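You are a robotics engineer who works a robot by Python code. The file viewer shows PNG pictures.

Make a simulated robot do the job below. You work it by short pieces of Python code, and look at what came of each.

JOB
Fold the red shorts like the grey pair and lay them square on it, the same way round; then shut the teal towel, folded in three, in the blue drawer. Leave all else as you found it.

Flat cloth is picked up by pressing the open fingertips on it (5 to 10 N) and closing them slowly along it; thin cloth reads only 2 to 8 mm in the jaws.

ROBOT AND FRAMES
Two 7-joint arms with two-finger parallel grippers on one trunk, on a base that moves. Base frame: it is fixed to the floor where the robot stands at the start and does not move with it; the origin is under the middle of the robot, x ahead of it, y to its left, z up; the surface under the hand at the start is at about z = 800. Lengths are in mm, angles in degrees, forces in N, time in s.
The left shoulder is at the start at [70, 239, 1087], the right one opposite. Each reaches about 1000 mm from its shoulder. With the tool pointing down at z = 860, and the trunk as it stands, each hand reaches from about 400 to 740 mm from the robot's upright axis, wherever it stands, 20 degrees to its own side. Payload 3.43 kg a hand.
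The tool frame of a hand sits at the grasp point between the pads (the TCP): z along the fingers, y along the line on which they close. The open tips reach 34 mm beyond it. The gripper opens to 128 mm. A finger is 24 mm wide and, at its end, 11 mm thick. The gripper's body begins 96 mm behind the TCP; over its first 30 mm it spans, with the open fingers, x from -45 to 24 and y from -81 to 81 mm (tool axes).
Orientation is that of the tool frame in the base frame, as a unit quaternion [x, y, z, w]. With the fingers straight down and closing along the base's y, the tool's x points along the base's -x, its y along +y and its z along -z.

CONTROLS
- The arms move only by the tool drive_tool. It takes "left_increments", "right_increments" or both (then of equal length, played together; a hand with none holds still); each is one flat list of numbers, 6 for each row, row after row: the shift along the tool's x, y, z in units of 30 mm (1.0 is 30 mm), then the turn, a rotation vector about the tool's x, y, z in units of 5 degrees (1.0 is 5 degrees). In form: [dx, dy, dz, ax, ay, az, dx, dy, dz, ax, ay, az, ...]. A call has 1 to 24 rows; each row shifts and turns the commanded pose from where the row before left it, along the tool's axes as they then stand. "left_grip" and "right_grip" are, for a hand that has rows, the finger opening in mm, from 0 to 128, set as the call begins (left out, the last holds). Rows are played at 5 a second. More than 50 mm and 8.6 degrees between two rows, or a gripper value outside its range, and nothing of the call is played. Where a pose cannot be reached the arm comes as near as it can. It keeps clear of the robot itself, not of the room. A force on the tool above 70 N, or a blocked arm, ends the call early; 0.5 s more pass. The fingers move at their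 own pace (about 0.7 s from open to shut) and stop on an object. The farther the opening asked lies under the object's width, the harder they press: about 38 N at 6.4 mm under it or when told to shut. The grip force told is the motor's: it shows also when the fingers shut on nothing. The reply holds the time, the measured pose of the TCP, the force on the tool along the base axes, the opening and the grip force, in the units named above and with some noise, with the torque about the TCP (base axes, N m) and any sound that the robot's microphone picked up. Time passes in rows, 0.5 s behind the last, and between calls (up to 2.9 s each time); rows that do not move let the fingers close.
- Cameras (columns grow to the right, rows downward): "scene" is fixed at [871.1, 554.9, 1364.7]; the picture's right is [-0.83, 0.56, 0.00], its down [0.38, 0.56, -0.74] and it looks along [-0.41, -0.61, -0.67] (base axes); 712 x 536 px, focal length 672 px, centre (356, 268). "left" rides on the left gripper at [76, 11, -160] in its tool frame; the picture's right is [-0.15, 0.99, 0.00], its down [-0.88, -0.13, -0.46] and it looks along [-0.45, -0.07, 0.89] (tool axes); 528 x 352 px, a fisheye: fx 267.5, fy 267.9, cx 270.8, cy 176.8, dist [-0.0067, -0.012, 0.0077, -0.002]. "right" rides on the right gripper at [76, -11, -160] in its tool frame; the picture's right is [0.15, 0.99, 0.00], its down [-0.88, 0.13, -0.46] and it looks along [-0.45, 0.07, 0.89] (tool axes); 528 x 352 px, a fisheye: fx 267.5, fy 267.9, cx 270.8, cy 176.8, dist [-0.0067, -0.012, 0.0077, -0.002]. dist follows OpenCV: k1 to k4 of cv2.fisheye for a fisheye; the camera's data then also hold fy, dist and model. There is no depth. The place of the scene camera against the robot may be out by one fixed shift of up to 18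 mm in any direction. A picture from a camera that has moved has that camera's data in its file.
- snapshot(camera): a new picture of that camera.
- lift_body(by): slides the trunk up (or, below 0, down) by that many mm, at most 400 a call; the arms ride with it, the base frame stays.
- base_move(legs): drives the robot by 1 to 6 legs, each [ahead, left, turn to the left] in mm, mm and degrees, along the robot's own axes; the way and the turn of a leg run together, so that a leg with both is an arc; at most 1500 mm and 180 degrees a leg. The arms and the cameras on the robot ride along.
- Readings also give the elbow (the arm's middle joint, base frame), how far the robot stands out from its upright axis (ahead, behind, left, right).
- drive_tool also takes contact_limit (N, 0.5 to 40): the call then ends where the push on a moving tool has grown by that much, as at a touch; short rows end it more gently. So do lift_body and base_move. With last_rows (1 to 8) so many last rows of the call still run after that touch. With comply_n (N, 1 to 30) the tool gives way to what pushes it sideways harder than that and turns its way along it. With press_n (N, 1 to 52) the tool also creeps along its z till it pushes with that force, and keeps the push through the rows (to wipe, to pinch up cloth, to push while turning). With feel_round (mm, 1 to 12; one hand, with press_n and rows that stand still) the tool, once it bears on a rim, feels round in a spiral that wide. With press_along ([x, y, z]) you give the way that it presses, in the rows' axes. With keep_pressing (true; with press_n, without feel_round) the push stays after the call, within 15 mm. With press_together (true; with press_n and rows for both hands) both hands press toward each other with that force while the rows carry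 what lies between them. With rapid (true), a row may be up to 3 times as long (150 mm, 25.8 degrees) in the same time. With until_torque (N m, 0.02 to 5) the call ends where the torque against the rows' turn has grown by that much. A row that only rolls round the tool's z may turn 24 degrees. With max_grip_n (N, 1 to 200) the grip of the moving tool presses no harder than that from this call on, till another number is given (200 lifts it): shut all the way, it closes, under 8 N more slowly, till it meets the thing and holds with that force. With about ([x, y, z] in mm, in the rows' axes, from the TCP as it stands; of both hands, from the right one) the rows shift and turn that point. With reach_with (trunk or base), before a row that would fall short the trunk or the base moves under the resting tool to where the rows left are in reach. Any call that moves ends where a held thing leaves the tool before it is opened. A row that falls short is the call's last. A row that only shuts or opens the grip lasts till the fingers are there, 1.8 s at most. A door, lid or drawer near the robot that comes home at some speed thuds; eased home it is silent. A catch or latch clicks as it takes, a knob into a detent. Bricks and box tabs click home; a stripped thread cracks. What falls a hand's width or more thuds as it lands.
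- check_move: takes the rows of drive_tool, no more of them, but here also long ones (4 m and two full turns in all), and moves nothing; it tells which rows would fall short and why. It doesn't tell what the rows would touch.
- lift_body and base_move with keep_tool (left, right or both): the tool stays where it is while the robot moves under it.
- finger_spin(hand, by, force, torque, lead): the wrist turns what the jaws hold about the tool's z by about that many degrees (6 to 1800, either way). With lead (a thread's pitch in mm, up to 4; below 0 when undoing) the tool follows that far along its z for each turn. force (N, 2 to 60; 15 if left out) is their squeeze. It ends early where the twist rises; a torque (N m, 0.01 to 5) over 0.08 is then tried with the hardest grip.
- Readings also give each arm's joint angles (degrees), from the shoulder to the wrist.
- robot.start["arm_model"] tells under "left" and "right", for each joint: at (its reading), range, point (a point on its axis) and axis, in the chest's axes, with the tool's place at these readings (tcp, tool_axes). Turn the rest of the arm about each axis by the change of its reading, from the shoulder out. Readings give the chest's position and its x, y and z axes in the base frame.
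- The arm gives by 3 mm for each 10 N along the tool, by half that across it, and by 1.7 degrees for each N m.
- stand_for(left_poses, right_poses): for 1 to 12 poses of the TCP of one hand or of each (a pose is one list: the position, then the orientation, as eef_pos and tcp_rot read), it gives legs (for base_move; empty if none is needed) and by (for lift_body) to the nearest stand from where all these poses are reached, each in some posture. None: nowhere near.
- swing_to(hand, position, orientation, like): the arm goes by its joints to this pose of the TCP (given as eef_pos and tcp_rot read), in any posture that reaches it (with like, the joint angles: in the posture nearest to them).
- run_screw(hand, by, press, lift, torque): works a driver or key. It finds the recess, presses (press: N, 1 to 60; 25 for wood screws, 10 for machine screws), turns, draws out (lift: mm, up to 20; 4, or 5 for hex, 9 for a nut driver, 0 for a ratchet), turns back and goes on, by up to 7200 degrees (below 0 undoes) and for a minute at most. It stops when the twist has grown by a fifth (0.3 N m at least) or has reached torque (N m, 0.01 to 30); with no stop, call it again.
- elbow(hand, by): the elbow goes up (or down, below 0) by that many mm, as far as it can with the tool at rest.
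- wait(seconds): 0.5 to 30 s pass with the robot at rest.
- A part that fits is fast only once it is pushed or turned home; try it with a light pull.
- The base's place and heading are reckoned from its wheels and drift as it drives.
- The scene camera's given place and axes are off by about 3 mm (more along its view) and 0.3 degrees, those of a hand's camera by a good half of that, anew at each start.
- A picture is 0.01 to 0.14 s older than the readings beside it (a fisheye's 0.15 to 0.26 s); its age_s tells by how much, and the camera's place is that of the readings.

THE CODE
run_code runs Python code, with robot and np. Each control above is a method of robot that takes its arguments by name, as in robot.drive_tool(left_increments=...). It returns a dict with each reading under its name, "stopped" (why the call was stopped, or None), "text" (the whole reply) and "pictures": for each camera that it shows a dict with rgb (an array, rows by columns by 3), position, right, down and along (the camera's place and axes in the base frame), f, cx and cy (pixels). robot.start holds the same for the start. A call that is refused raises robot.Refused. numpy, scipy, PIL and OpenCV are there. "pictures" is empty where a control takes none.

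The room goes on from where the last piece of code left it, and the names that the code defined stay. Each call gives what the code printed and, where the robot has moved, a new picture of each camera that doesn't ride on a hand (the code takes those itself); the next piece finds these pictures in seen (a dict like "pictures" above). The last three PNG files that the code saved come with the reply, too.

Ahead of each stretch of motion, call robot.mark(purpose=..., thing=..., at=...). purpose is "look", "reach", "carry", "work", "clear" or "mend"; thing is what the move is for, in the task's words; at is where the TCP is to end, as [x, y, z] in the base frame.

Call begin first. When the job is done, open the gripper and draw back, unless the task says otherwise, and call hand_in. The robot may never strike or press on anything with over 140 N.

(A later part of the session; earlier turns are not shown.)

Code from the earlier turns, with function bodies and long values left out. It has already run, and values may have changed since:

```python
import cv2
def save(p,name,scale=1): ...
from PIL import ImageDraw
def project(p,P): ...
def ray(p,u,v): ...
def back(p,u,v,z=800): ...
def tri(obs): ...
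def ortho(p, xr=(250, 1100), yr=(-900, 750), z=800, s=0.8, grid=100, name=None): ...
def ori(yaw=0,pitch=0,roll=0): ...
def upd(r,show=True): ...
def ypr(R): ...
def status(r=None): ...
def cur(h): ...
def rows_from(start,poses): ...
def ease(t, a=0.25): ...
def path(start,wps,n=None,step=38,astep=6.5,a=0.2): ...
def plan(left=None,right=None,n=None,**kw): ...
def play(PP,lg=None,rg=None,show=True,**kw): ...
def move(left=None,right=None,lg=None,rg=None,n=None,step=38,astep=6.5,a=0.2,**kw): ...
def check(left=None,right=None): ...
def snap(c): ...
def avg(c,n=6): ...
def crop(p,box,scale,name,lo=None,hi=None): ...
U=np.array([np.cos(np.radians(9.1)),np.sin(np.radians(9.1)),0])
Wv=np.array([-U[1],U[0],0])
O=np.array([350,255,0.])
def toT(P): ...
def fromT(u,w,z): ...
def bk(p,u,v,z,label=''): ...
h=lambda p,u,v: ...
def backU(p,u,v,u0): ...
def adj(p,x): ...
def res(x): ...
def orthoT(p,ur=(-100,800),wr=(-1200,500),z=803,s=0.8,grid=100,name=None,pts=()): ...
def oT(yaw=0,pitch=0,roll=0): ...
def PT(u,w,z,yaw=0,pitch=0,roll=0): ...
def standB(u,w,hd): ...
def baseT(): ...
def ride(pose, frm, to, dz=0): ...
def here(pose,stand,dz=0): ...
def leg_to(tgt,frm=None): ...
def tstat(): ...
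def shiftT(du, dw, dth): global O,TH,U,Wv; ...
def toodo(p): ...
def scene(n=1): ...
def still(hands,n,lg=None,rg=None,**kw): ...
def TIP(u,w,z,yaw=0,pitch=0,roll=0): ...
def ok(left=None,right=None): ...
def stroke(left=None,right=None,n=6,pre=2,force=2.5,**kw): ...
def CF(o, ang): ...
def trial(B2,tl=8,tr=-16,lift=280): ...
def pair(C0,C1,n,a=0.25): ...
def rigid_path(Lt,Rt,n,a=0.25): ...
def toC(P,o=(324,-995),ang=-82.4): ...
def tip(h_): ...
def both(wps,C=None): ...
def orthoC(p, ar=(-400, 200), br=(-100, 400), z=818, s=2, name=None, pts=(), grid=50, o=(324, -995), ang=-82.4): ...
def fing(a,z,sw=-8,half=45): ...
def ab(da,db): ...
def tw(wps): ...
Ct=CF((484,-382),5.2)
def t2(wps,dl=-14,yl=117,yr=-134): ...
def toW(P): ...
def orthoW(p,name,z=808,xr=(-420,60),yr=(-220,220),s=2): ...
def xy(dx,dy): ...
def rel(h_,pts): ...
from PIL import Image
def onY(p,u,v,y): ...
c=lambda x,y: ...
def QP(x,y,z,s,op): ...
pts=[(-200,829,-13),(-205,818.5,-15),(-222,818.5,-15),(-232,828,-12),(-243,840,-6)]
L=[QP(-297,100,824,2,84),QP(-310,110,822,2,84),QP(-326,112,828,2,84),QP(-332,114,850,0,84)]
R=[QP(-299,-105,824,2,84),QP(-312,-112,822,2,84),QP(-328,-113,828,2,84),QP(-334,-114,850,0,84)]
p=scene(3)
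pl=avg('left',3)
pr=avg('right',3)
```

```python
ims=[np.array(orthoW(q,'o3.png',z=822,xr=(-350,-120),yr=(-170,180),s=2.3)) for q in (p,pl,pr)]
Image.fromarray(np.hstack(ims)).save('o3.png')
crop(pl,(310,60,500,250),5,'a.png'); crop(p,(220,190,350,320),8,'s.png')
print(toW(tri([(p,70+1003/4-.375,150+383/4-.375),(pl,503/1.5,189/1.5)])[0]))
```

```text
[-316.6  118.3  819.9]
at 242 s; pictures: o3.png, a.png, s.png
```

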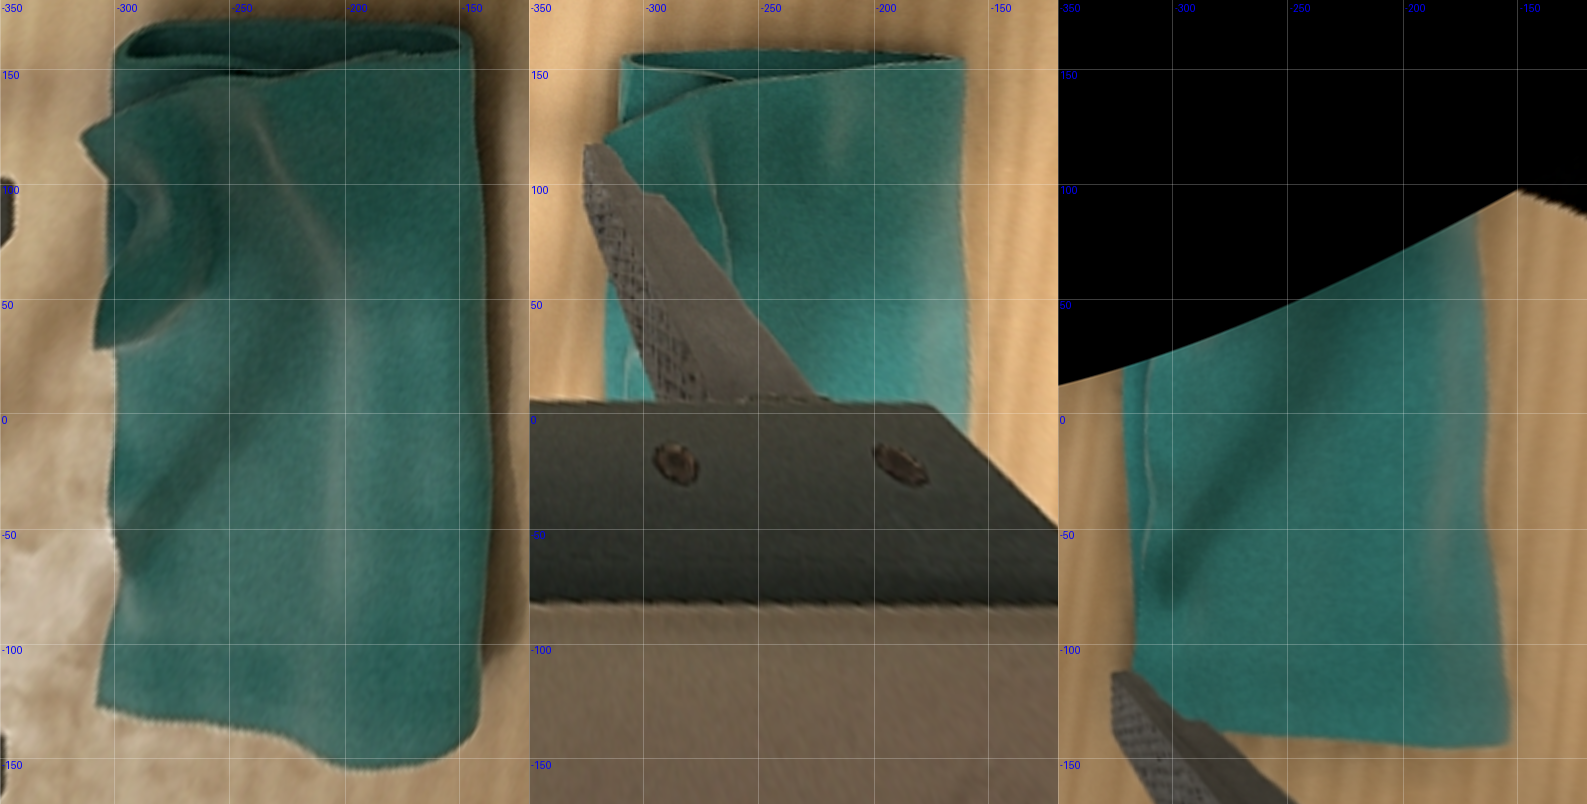

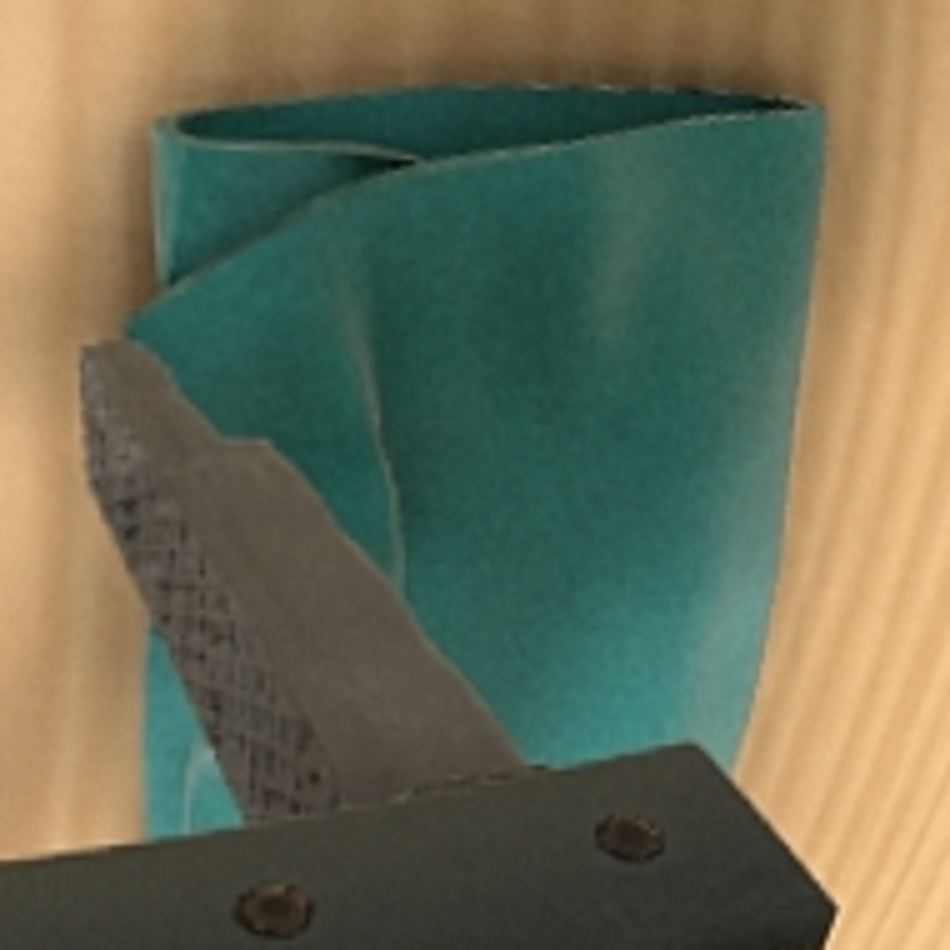

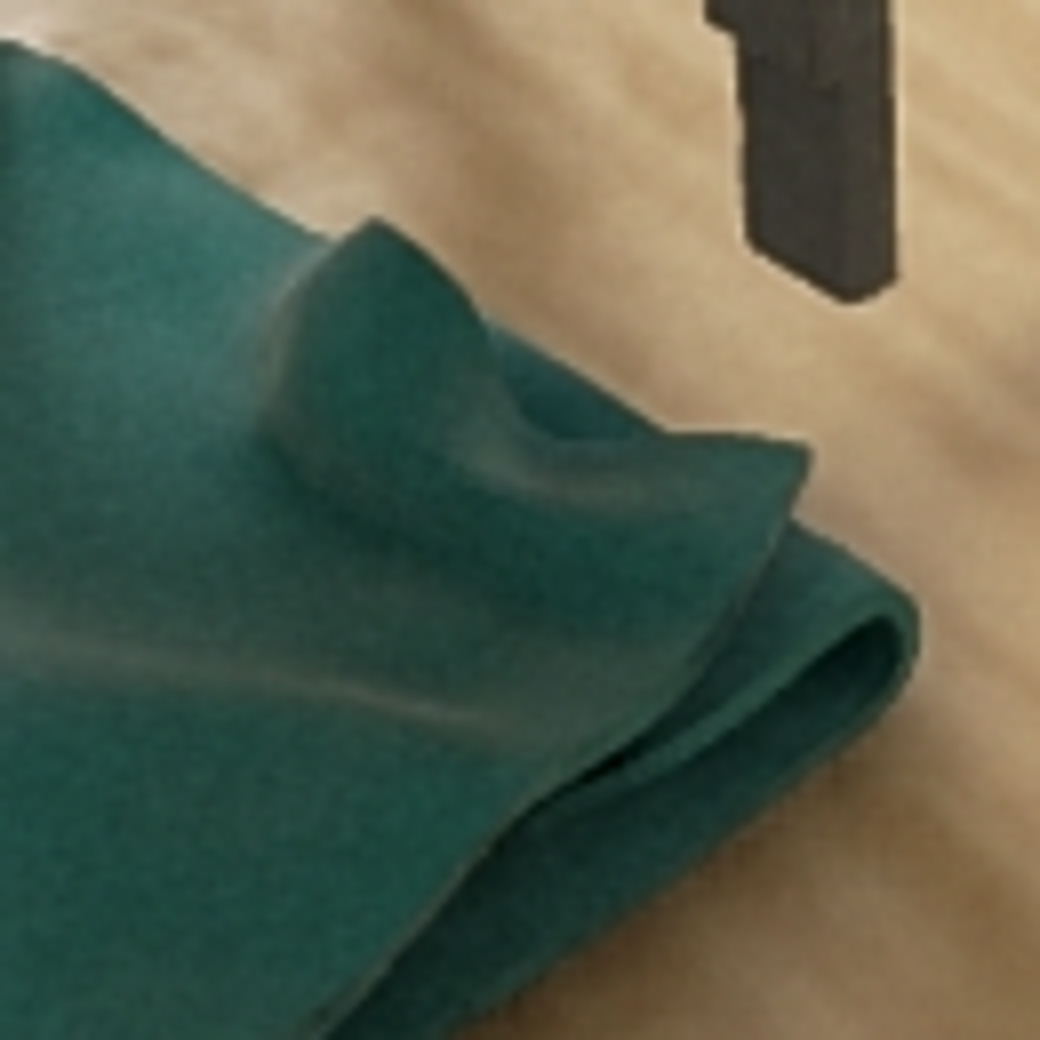

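```python
robot.mark(purpose='mend',thing='teal towel: smooth the pucker at the top corner',at=[float(x) for x in QP(-292,143,816,0,84)[0]])
L=[QP(-312,112,846,0,84),QP(-296,111,832,0,84)]
R=[Ct(-290,-102,858),Ct(-222,-92,846),Ct(-212,-90,816)]
if ok(L,R):
    move(L,R,rg=60,n=9)
    still(['right'],4,press_n=3,keep_pressing=True)
    move(left=[QP(-296,111,816,0,84),QP(-295,118,815,0,84),QP(-292,141,815,0,84)],n=9)
p=scene(3)
crop(p,(70,150,350,360),4,'s.png')
pl=avg('left',3)
crop(pl,(250,60,500,250),4,'a.png')
```

```text
Traceback (most recent call last):
  File "code90", line 4, in <module>
    if ok(L,R):
       ~~^^^^^
  File "code18", line 2, in ok
    def ok(left=None,right=None): return check(left,right)['text'].startswith('every')
                                         ~~~~~^^^^^^^^^^^^
  File "code3", line 67, in check
    r=robot.check_move(**args); print(r['text']); return r
Refused: give rows for one hand, or as many for the one as for the other
at 242 s; pictures: none, as the robot has not moved
```

```python
L=[QP(-318,113,849,0,84),QP(-304,112,843,0,84),QP(-296,111,832,0,84)]
R=[Ct(-290,-102,858),Ct(-222,-92,846),Ct(-212,-90,816)]
if ok(L,R):
    move(L,R,rg=60,n=9)
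    still(['right'],4,press_n=3,keep_pressing=True)
    move(left=[QP(-296,111,816,0,84),QP(-295,118,815,0,84),QP(-292,141,815,0,84)],n=9)
p=scene(3)
crop(p,(70,150,350,360),4,'s.png')
pl=avg('left',3)
crop(pl,(250,60,500,250),4,'a.png')
```

```text
every row is in reach
t 244.2 stopped None base [267.4, -366.5, 20.9] chest z 1381.8
  left [530.6 -28.3 865.6] ypr [-76.7  -0.1  -0.2] F [-0.6  0.   0.7] w 84.2 g 0.0 q [  65   46 -114  128   48  -71   -5]
  right [ 698.4 -194.3  849.7] ypr [-76.5   0.    0.2] F [-0.7 -0.6  0.4] w 60.1 g 0.0 q [  72   12 -116  100 -115   66   16]
  > left joints allow a turn about the tool's z of: [190.0, -230.0]
  > right joints allow a turn about the tool's z of: [200.0, -200.0]
t 245.1 stopped None base [267.4, -366.5, 20.9] chest z 1381.8
  left [530.6 -28.2 865.7] ypr [-76.7  -0.1  -0.2] F [-0.5 -0.1  0. ] w 84.2 g 0.1 q [  65   46 -114  128   48  -71   -5]
  right [ 698.6 -194.1  847.6] ypr [-76.5  -0.4  -0.3] F [-0.6 -1.1  1.6] w 60.1 g 0.1 q [  72   12 -116  100 -115   65   15]
  > right joints allow a turn about the tool's z of: [200.0, -200.0]
t 247.5 stopped None base [267.4, -366.5, 20.9] chest z 1381.8
  left [526.8   2.2 849.4] ypr [-76.8  -0.   -0.2] F [ 0.1 -1.4  0.7] w 84.2 g 0.1 q [  65   50 -115  125   48  -67   -9]
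  right [ 698.2 -194.3  846.5] ypr [-76.5  -0.4  -0.2] F [ 0.1 -0.2  3. ] w 60.1 g 0.0 q [  72   12 -116  100 -115   65   15]
  > left joints allow a turn about the tool's z of: [180.0, -240.0]
at 248 s; pictures: scene, s.png, a.png
```

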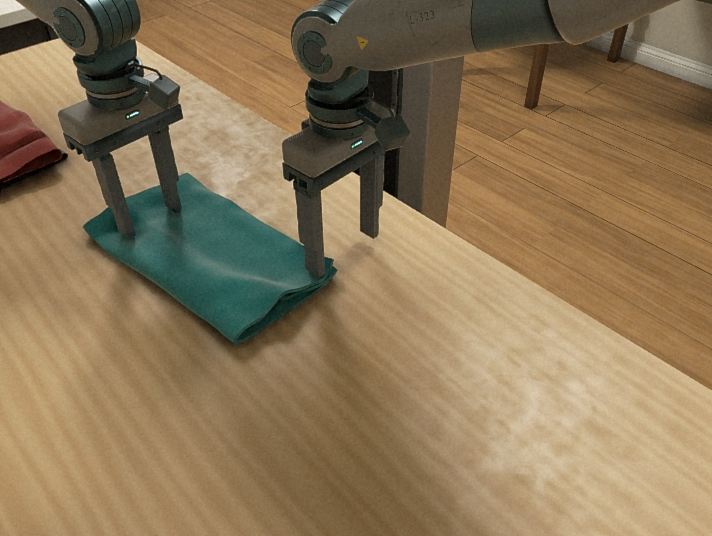

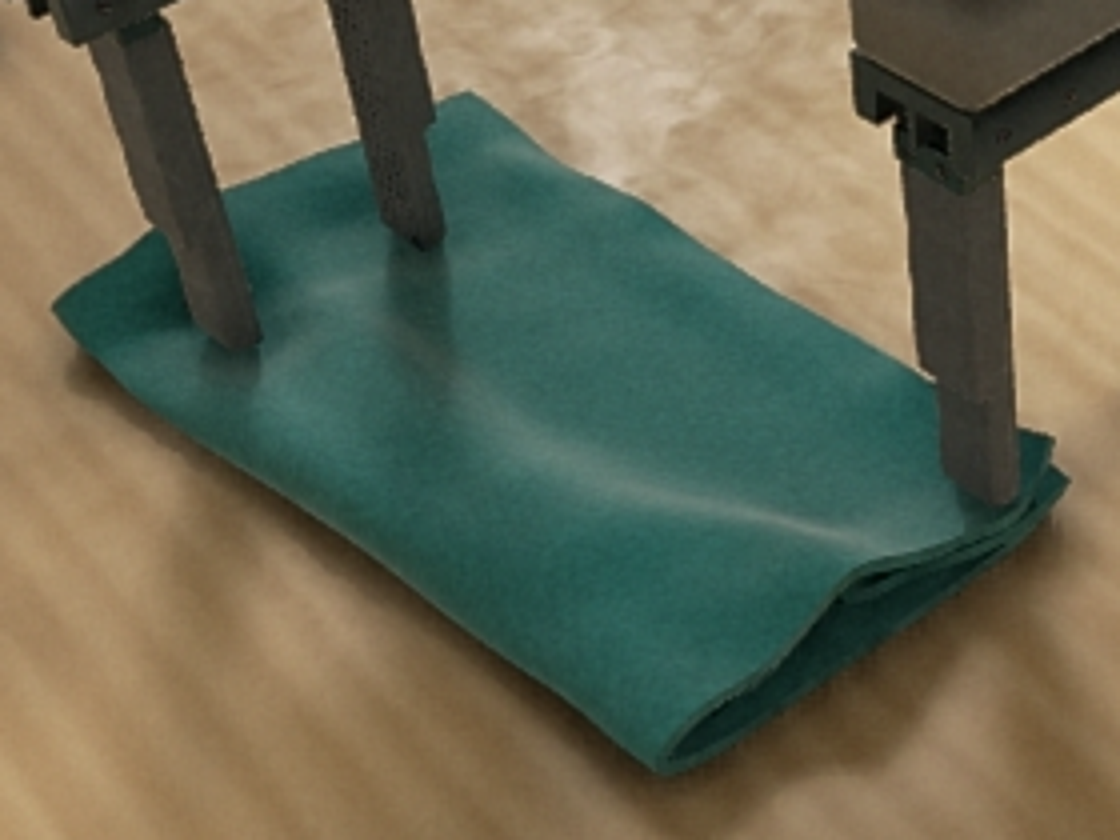

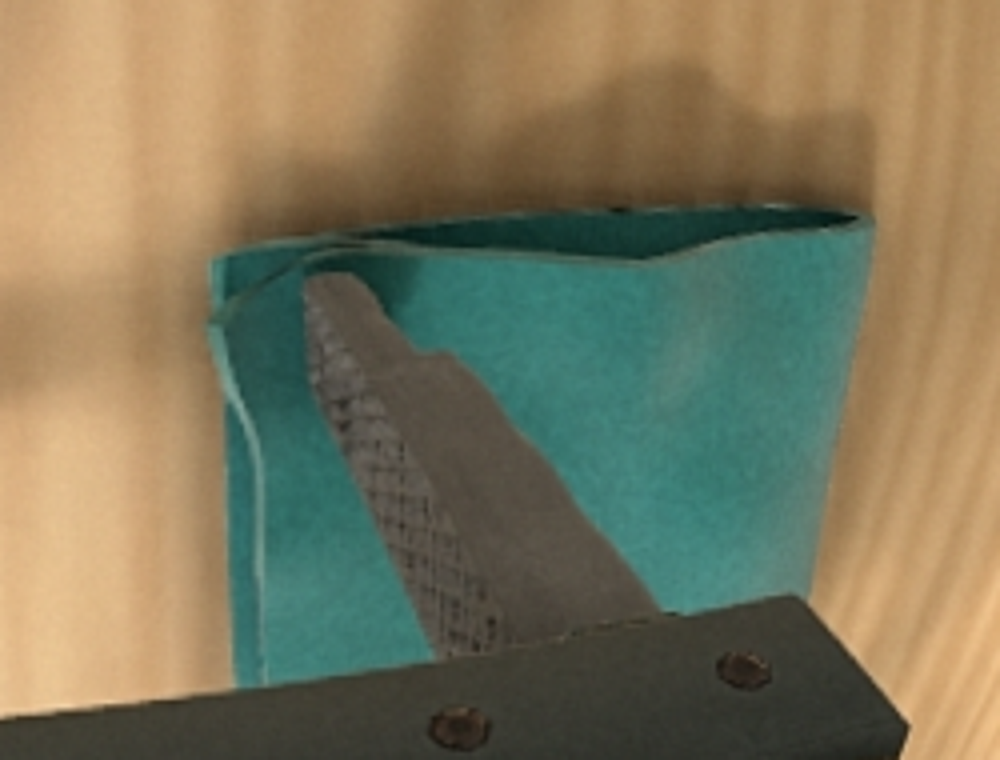

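```python
pr=avg('right',3)
for q in ((530,106),(611,61),(540,33),(700,85),(470,5)):
    print(q,toT(back(p,*q,0)).round(0))
for q in ((260,118),(400,200),(550,293),(700,383)):
    print('edge',toT(back(p,*q,800)).round(0))
ims=[np.array(orthoT(q,ur=(-60,380),wr=(-620,-180),z=800,s=1.2,grid=50)) for q in (p,pl,pr)]
Image.fromarray(np.hstack(ims)).save('o3.png')
Image.fromarray(np.hstack([pl['rgb'],pr['rgb']])).resize((1584,528),Image.BICUBIC).save('h.png')
p0=robot.start['pictures']['scene']; save(p0,'s0.png',1.5)
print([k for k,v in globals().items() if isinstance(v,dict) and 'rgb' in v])
```

```text
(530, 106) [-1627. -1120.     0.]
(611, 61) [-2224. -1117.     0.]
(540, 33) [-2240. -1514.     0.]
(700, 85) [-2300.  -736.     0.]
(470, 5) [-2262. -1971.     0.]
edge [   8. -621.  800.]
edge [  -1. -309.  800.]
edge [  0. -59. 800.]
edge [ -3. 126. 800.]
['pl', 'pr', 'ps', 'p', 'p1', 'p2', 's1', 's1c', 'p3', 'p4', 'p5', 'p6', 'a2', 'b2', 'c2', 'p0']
at 248 s; pictures: o3.png, h.png, s0.png
```

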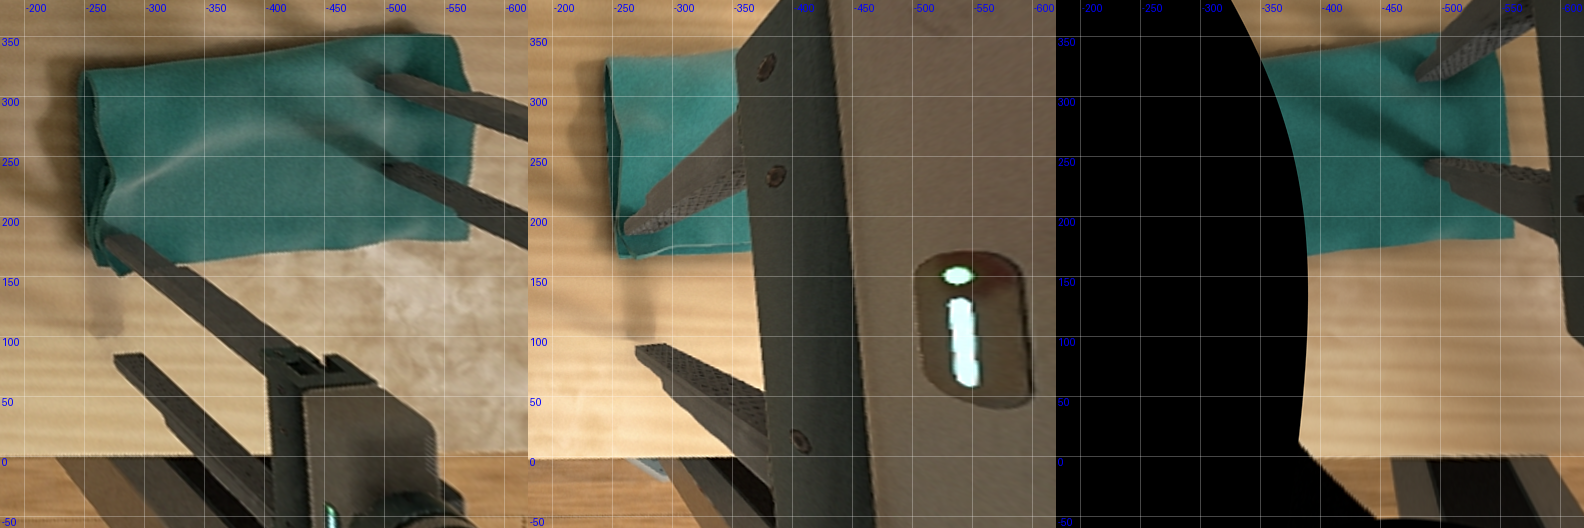

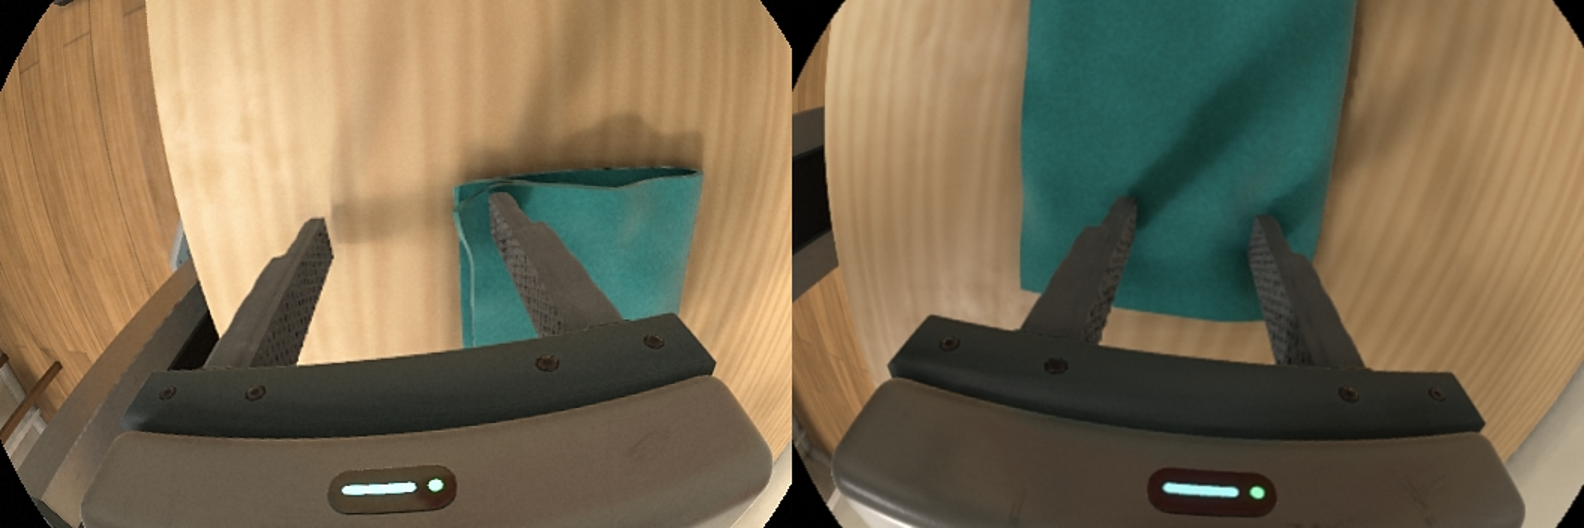

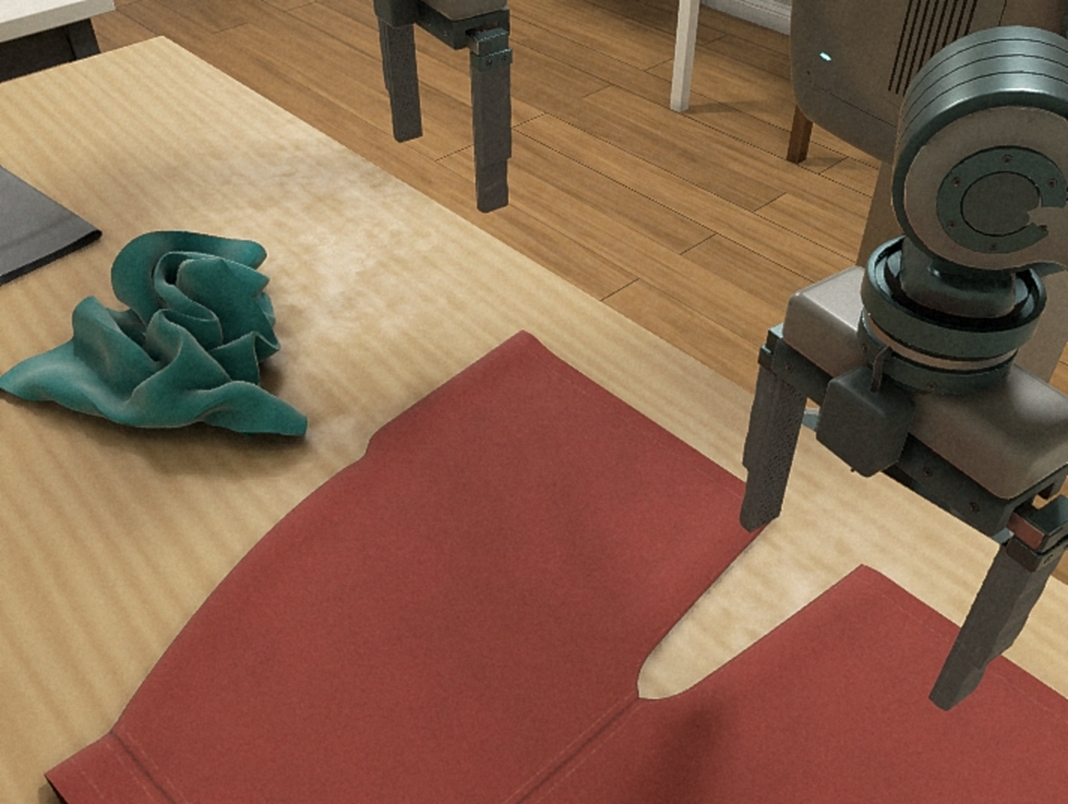

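```python
L1=[QP(-291,140,836,0,84),Ct(-262,116,842),Ct(-214,105,836),Ct(-212,105,816)]
print(ok(L1))
tl=toT(Ct(-212,105,813)[0]); tr=toT(tip('right')); print(tl,tr)
Lf=[TIP(tl[0]-212,tl[1],813,-88)]; Rf=[TIP(tr[0]-222,tr[1],813,-88)]
ok(Lf,Rf)
ims=[np.array(orthoT(q,ur=(-1600,100),wr=(-1300,400),z=0,s=0.4,grid=200)) for q in (pl,pr)]
Image.fromarray(np.hstack(ims)).save('o3.png')
```

```text
every row is in reach
True
[ 263.4 -296.6  847. ] [ 280.7 -490.7  812.5]
every row is in reach
at 248 s; pictures: scene, o3.png
```

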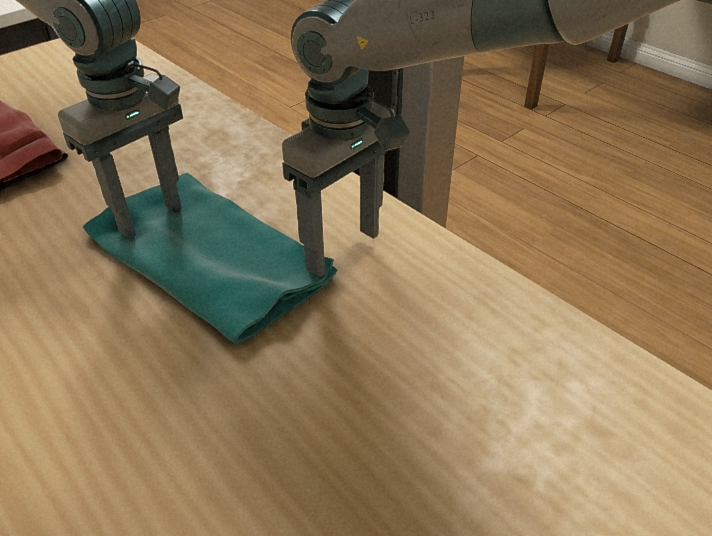

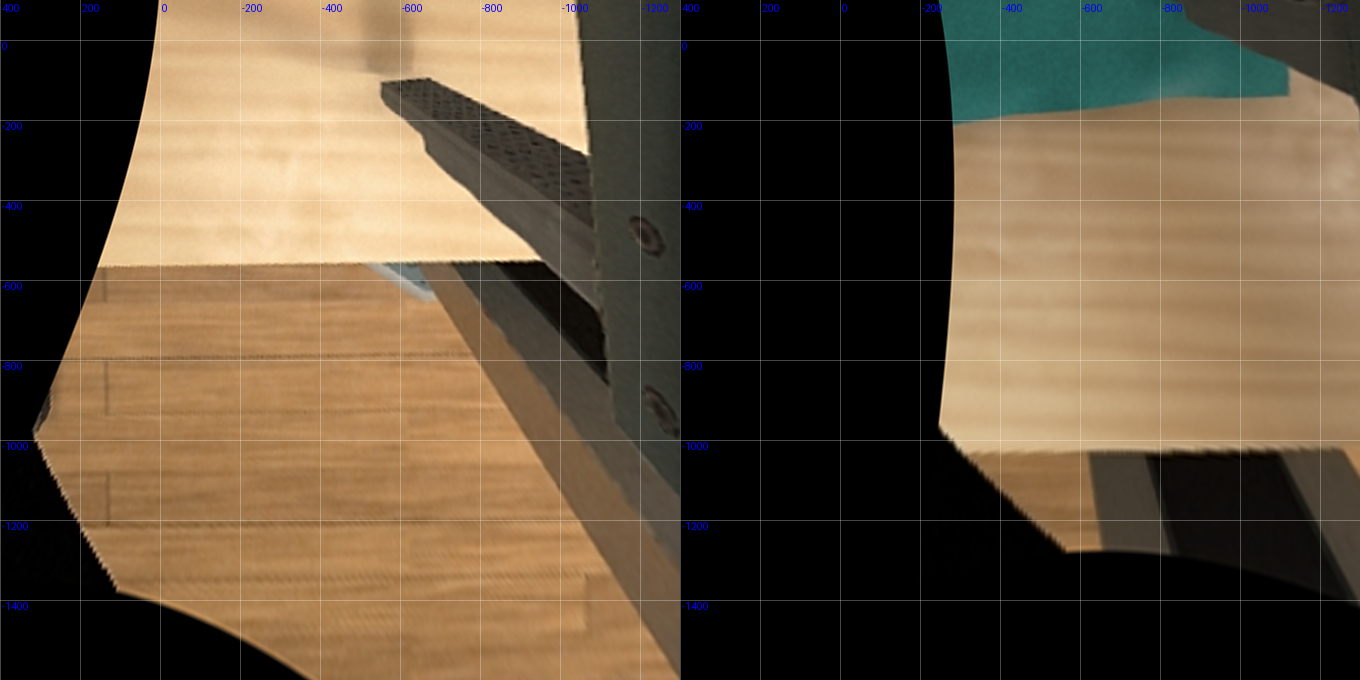

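```python
robot.mark(purpose='reach',thing='teal towel, top',at=[float(x) for x in L1[-1][0]])
move(left=L1,lg=60,n=9)
robot.mark(purpose='carry',thing='teal towel: slide it to the table edge to pick it up',at=[float(x) for x in Lf[0][0]])
r=stroke(left=(-212,0),right=(-222,0),n=14,pre=4,force=3.5)
tstat()
p=scene(3)
crop(p,(150,60,470,300),3,'s.png')
pl=avg('left',3); pr=avg('right',3)
Image.fromarray(np.hstack([pl['rgb'],pr['rgb']])).resize((1584,528),Image.BICUBIC).save('h.png')
ims=[np.array(orthoT(q,ur=(-120,220),wr=(-620,-180),z=808,s=1.2,grid=50)) for q in (p,pl,pr)]
Image.fromarray(np.hstack(ims)).save('o3.png')
```

```text
t 249.9 stopped None base [267.4, -366.5, 20.9] chest z 1381.5
  left [652.8  -4.  850.1] ypr [-76.8  -0.    0.4] F [-0.6 -0.3  1. ] w 60.3 g 0.1 q [  69   39 -111  108   61  -65  -18]
  right [ 698.4 -194.1  846.8] ypr [-76.5  -0.4  -0.3] F [-0.2 -1.4  2.7] w 60.1 g 0.0 q [  72   12 -116  100 -115   65   15]
  > left joints allow a turn about the tool's z of: [170.0, -250.0]
t 254.1 stopped None base [267.4, -366.5, 20.9] chest z 1381.5
  left [442.6 -34.  846. ] ypr [-76.8   0.1   0.4] F [ 1.4 -0.8  3.2] w 60.3 g 0.1 q [  55   52 -116  135   34  -73    0]
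  right [ 479.9 -224.3  845.9] ypr [-76.6  -0.3  -0.1] F [ 1.3 -0.6  3.2] w 60.1 g 0.2 q [  59    2 -119  119 -132   82   46]
  > left joints allow a turn about the tool's z of: [190.0, -280.0]
  > right joints allow a turn about the tool's z of: [170.0, -250.0]
base T [-169.9 -600.7   12.8]
  left T [  50.4 -296.2  846. ] ypr [-84.9   0.1   0.4] elbow [   0.   14. 1207.]
  right T [  60.5 -489.9  845.9] ypr [-84.7  -0.3  -0.1] elbow [ 299.5 -720.6 1148. ]
at 254 s; pictures: scene, s.png, h.png, o3.png
```

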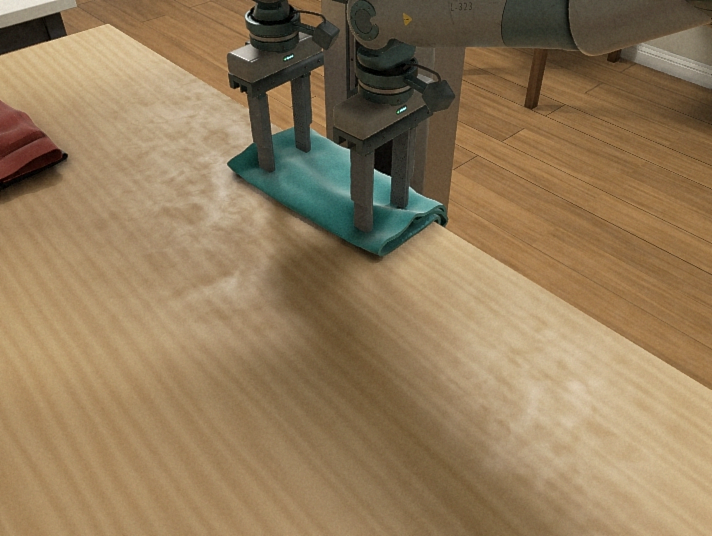

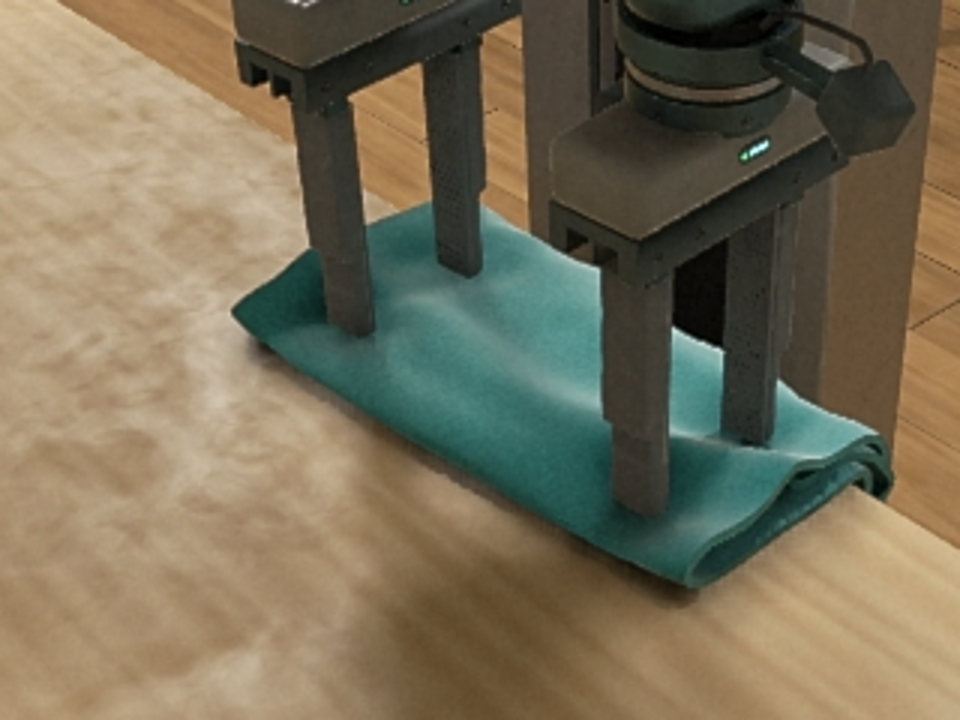

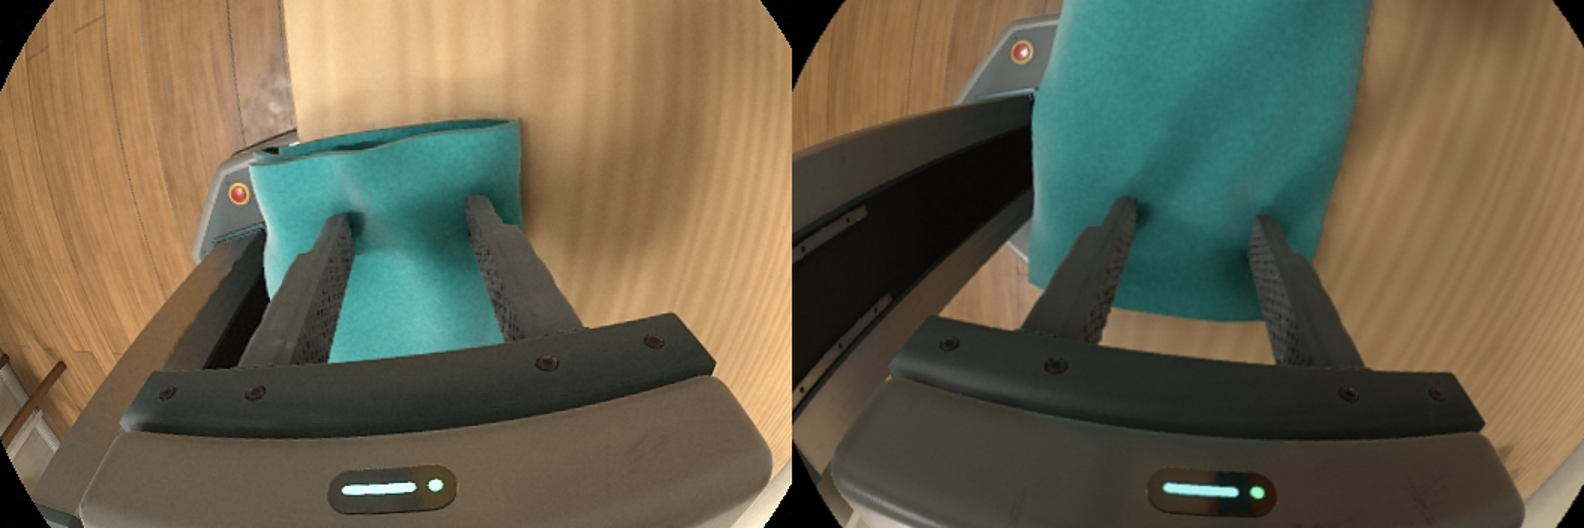

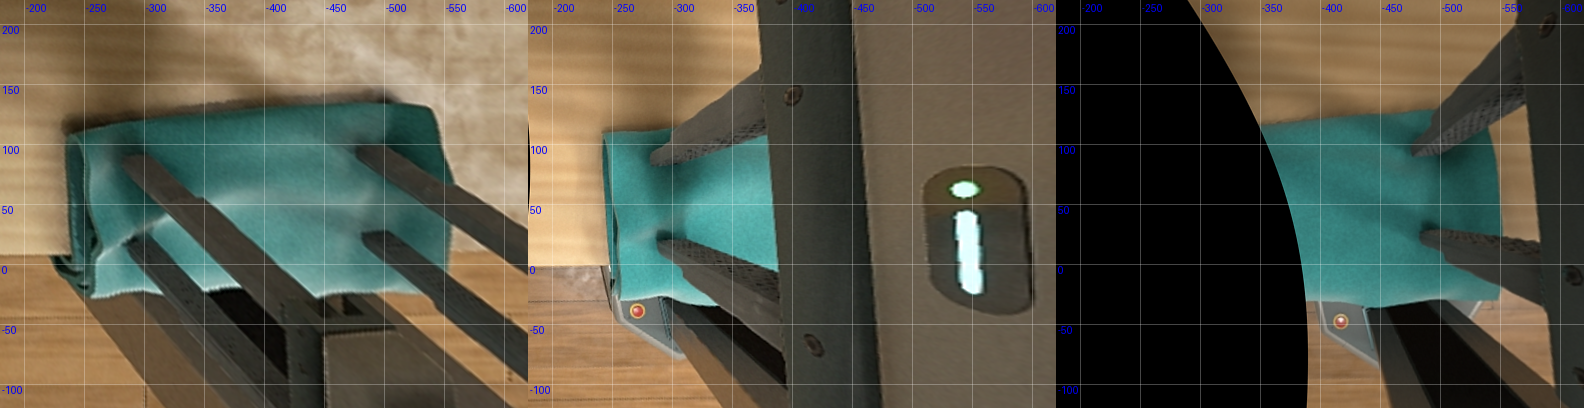

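```python
p=scene(5)
crop(p,(370,180,470,270),10,'s.png')
crop(pl,(140,60,260,160),9,'a.png')
def onW(p,u,v,w):
    a=toT(back(p,u,v,800)); b=toT(back(p,u,v,900)); t=(w-a[1])/(b[1]-a[1]); return (a+t*(b-a)).round(0)
# side view of the left end on the plane w=-245
uu=np.arange(130,-70,-.2); zz=np.arange(850,740,-.2)
P=O+uu[None,:,None]*U+(-243)*Wv+zz[:,None,None]*np.array([0,0,1.])
uv=project(p,P).astype(np.float32)
im=Image.fromarray(cv2.remap(p['rgb'],uv[...,0],uv[...,1],cv2.INTER_CUBIC)); d=ImageDraw.Draw(im,'RGBA')
for u_ in range(-60,130,20): x=(130-u_)*5; d.line([(x,0),(x,550)],fill=(255,255,255,60)); d.text((x+2,2),str(u_),fill=(255,255,0,255))
for z_ in range(750,850,10): y=(850-z_)*5; d.line([(0,y),(1000,y)],fill=(255,255,255,60)); d.text((2,y),str(z_),fill=(255,255,0,255))
im.save('side.png')
```

```text
at 254 s; pictures: s.png, a.png, side.png
```

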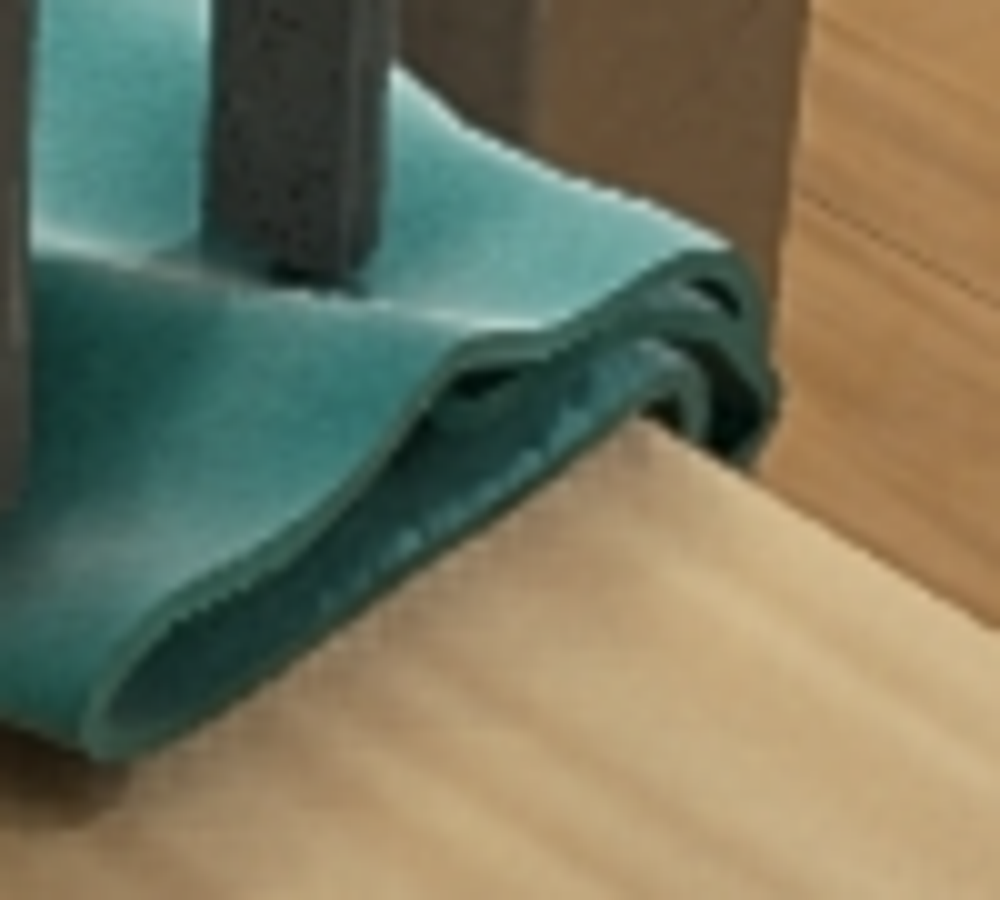

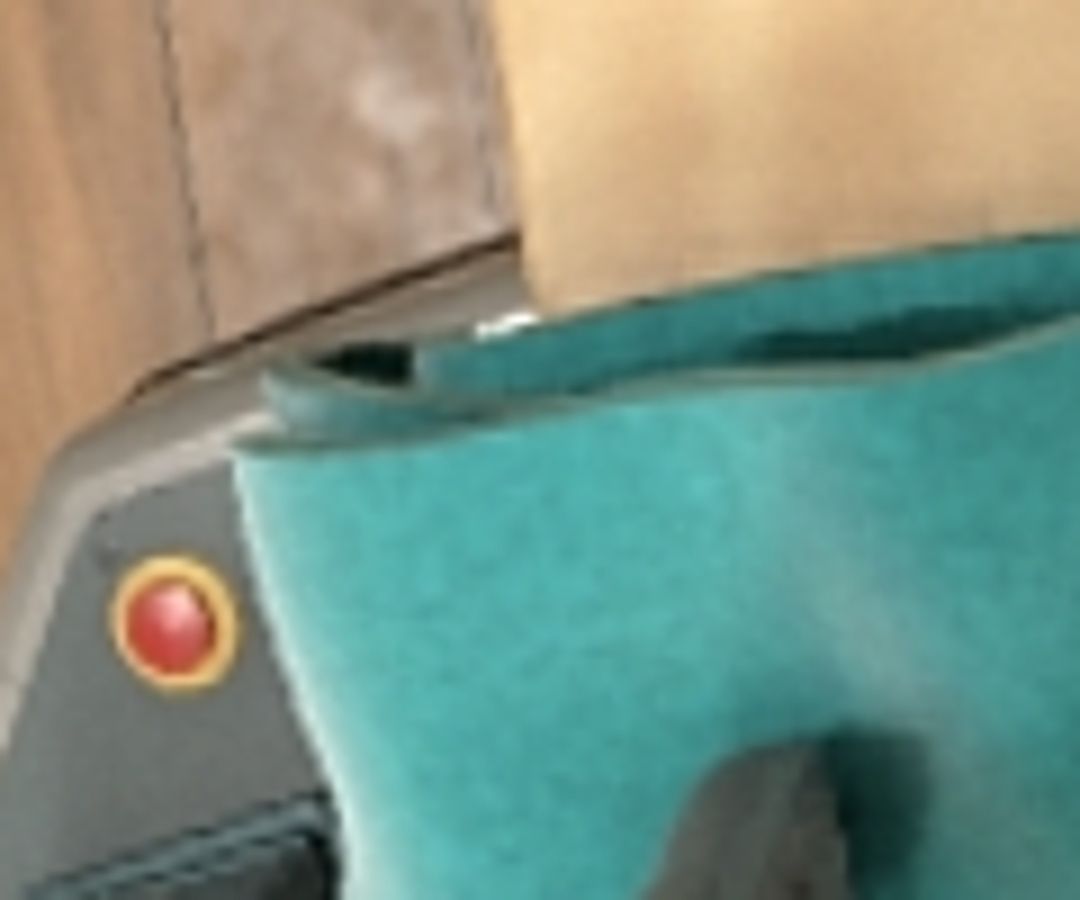

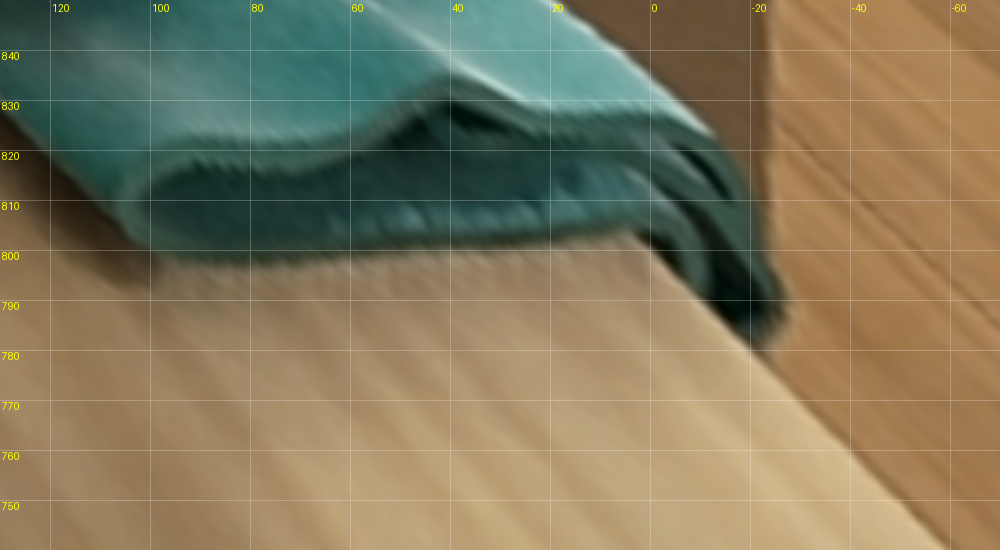

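```python
def chk(h,poses,stand,dz,pre=()):
    w=list(pre)+[here(q,stand,dz) for q in poses]
    r=robot.check_move(**{h+'_increments':rows_from(cur(h),w)}); return r['text']
upL=TIP(45,-296,900,-86); upR=TIP(55,-490,900,-86)
Rseq=[PT(-170,-620,800,-90,0,50),PT(-110,-650,725,-90,0,75),PT(-44,-650,712,-90,0,75),PT(-180,-650,712,-90,0,75),PT(-320,-650,712,-90,0,75),PT(-360,-650,722,-90,0,75),PT(-330,-600,900,-90,0,70),PT(-120,-490,820,-90,0,76),PT(-38,-490,800,-90,0,76),PT(-60,-600,950,-90,0,30),PT(-50,-700,850,-90,0,10),PT(-190,-700,735,-90,0,10)]
Lseq=[PT(-200,-280,900,-90,0,50),PT(-120,-300,820,-90,0,76),PT(-38,-300,800,-90,0,76),PT(-60,-410,950,-90,0,30),PT(-50,-510,850,-90,0,10),PT(-190,-510,735,-90,0,10)]
for st in ((-620,-480,0),(-700,-480,0),(-700,-420,-10)):
  for dz in (0,-150):
    B=standB(*st)
    print(st,dz,'R:',chk('right',Rseq,B,dz,[upR])[:330]); print('     L:',chk('left',Lseq,B,dz,[upL])[:330])
```

```text
(-620, -480, 0) 0 R: right hand would fall short: row 2, 3, 4, 5, 6, 7, 8, 9, 10, 11 (row 2: joint 3, 5 at its end (1 is at the shoulder); short by 90.0 mm and 14.0 degrees; another posture of the arm reaches the last pose; with reach_with the robot looks for a place from which the rows are in reach)
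     L: left hand would fall short: row 1, 2, 3, 4, 5, 6, 7 (row 1: joint 4 at its end (1 is at the shoulder); short by 22.0 mm and 0.0 degrees; another posture of the arm reaches the last pose; with reach_with the robot looks for a place from which the rows are in reach)
(-620, -480, 0) -150 R: right hand would fall short: row 2, 3, 4, 5, 6, 7, 8, 9, 10, 11 (row 2: joint 3, 5 at its end (1 is at the shoulder); short by 152.0 mm and 19.0 degrees; another posture of the arm reaches the last pose; with reach_with the robot looks for a place from which the rows are in reach)
     L: left hand would fall short: row 1 (row 1: joint 4 at its end (1 is at the shoulder); short by 22.0 mm and 0.0 degrees; another posture of the arm reaches the last pose; with reach_with the robot looks for a place from which the rows are in reach)
(-700, -480, 0) 0 R: right hand would fall short: row 2, 3, 4, 5, 6, 7, 8, 9, 10, 11 (row 2: joint 3, 5 at its end (1 is at the shoulder); short by 92.0 mm and 12.0 degrees; another posture of the arm reaches the last pose; with reach_with the robot looks for a place from which the rows are in reach)
     L: left hand would fall short: row 1, 2 (row 1: joint 4 at its end (1 is at the shoulder); short by 22.0 mm and 0.0 degrees; another posture of the arm reaches the last pose; with reach_with the robot looks for a place from which the rows are in reach)
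(-700, -480, 0) -150 R: right hand would fall short: row 2, 3, 4, 5, 6, 7, 8, 9, 10, 11 (row 2: joint 3, 5 at its end (1 is at the shoulder); short by 151.0 mm and 17.0 degrees; another posture of the arm reaches the last pose; with reach_with the robot looks for a place from which the rows are in reach)
     L: left hand would fall short: row 1 (row 1: joint 4 at its end (1 is at the shoulder); short by 22.0 mm and 0.0 degrees; another posture of the arm reaches the last pose; with reach_with the robot looks for a place from which the rows are in reach)
(-700, -420, -10) 0 R: right hand would fall short: row 2, 3, 4, 5, 6, 7, 8, 9, 10, 11 (row 2: joint 3, 5 at its end (1 is at the shoulder); short by 107.0 mm and 15.0 degrees; another posture of the arm reaches the last pose; with reach_with the robot looks for a place from which the rows are in reach)
     L: left hand would fall short: row 1, 2 (row 1: joint 4 at its end (1 is at the shoulder); short by 22.0 mm and 0.0 degrees; another posture of the arm reaches the last pose; with reach_with the robot looks for a place from which the rows are in reach)
(-700, -420, -10) -150 R: right hand would fall short: row 2, 3, 4, 5, 6, 7, 8, 9, 10, 11 (row 2: joint 3, 5 at its end (1 is at the shoulder); short by 169.0 mm and 20.0 degrees; another posture of the arm reaches the last pose; with reach_with the robot looks for a place from which the rows are in reach)
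     L: left hand would fall short: row 1 (row 1: joint 4 at its end (1 is at the shoulder); short by 22.0 mm and 0.0 degrees; another posture of the arm reaches the last pose; with reach_with the robot looks for a place from which the rows are in reach)
at 254 s; pictures: scene
```

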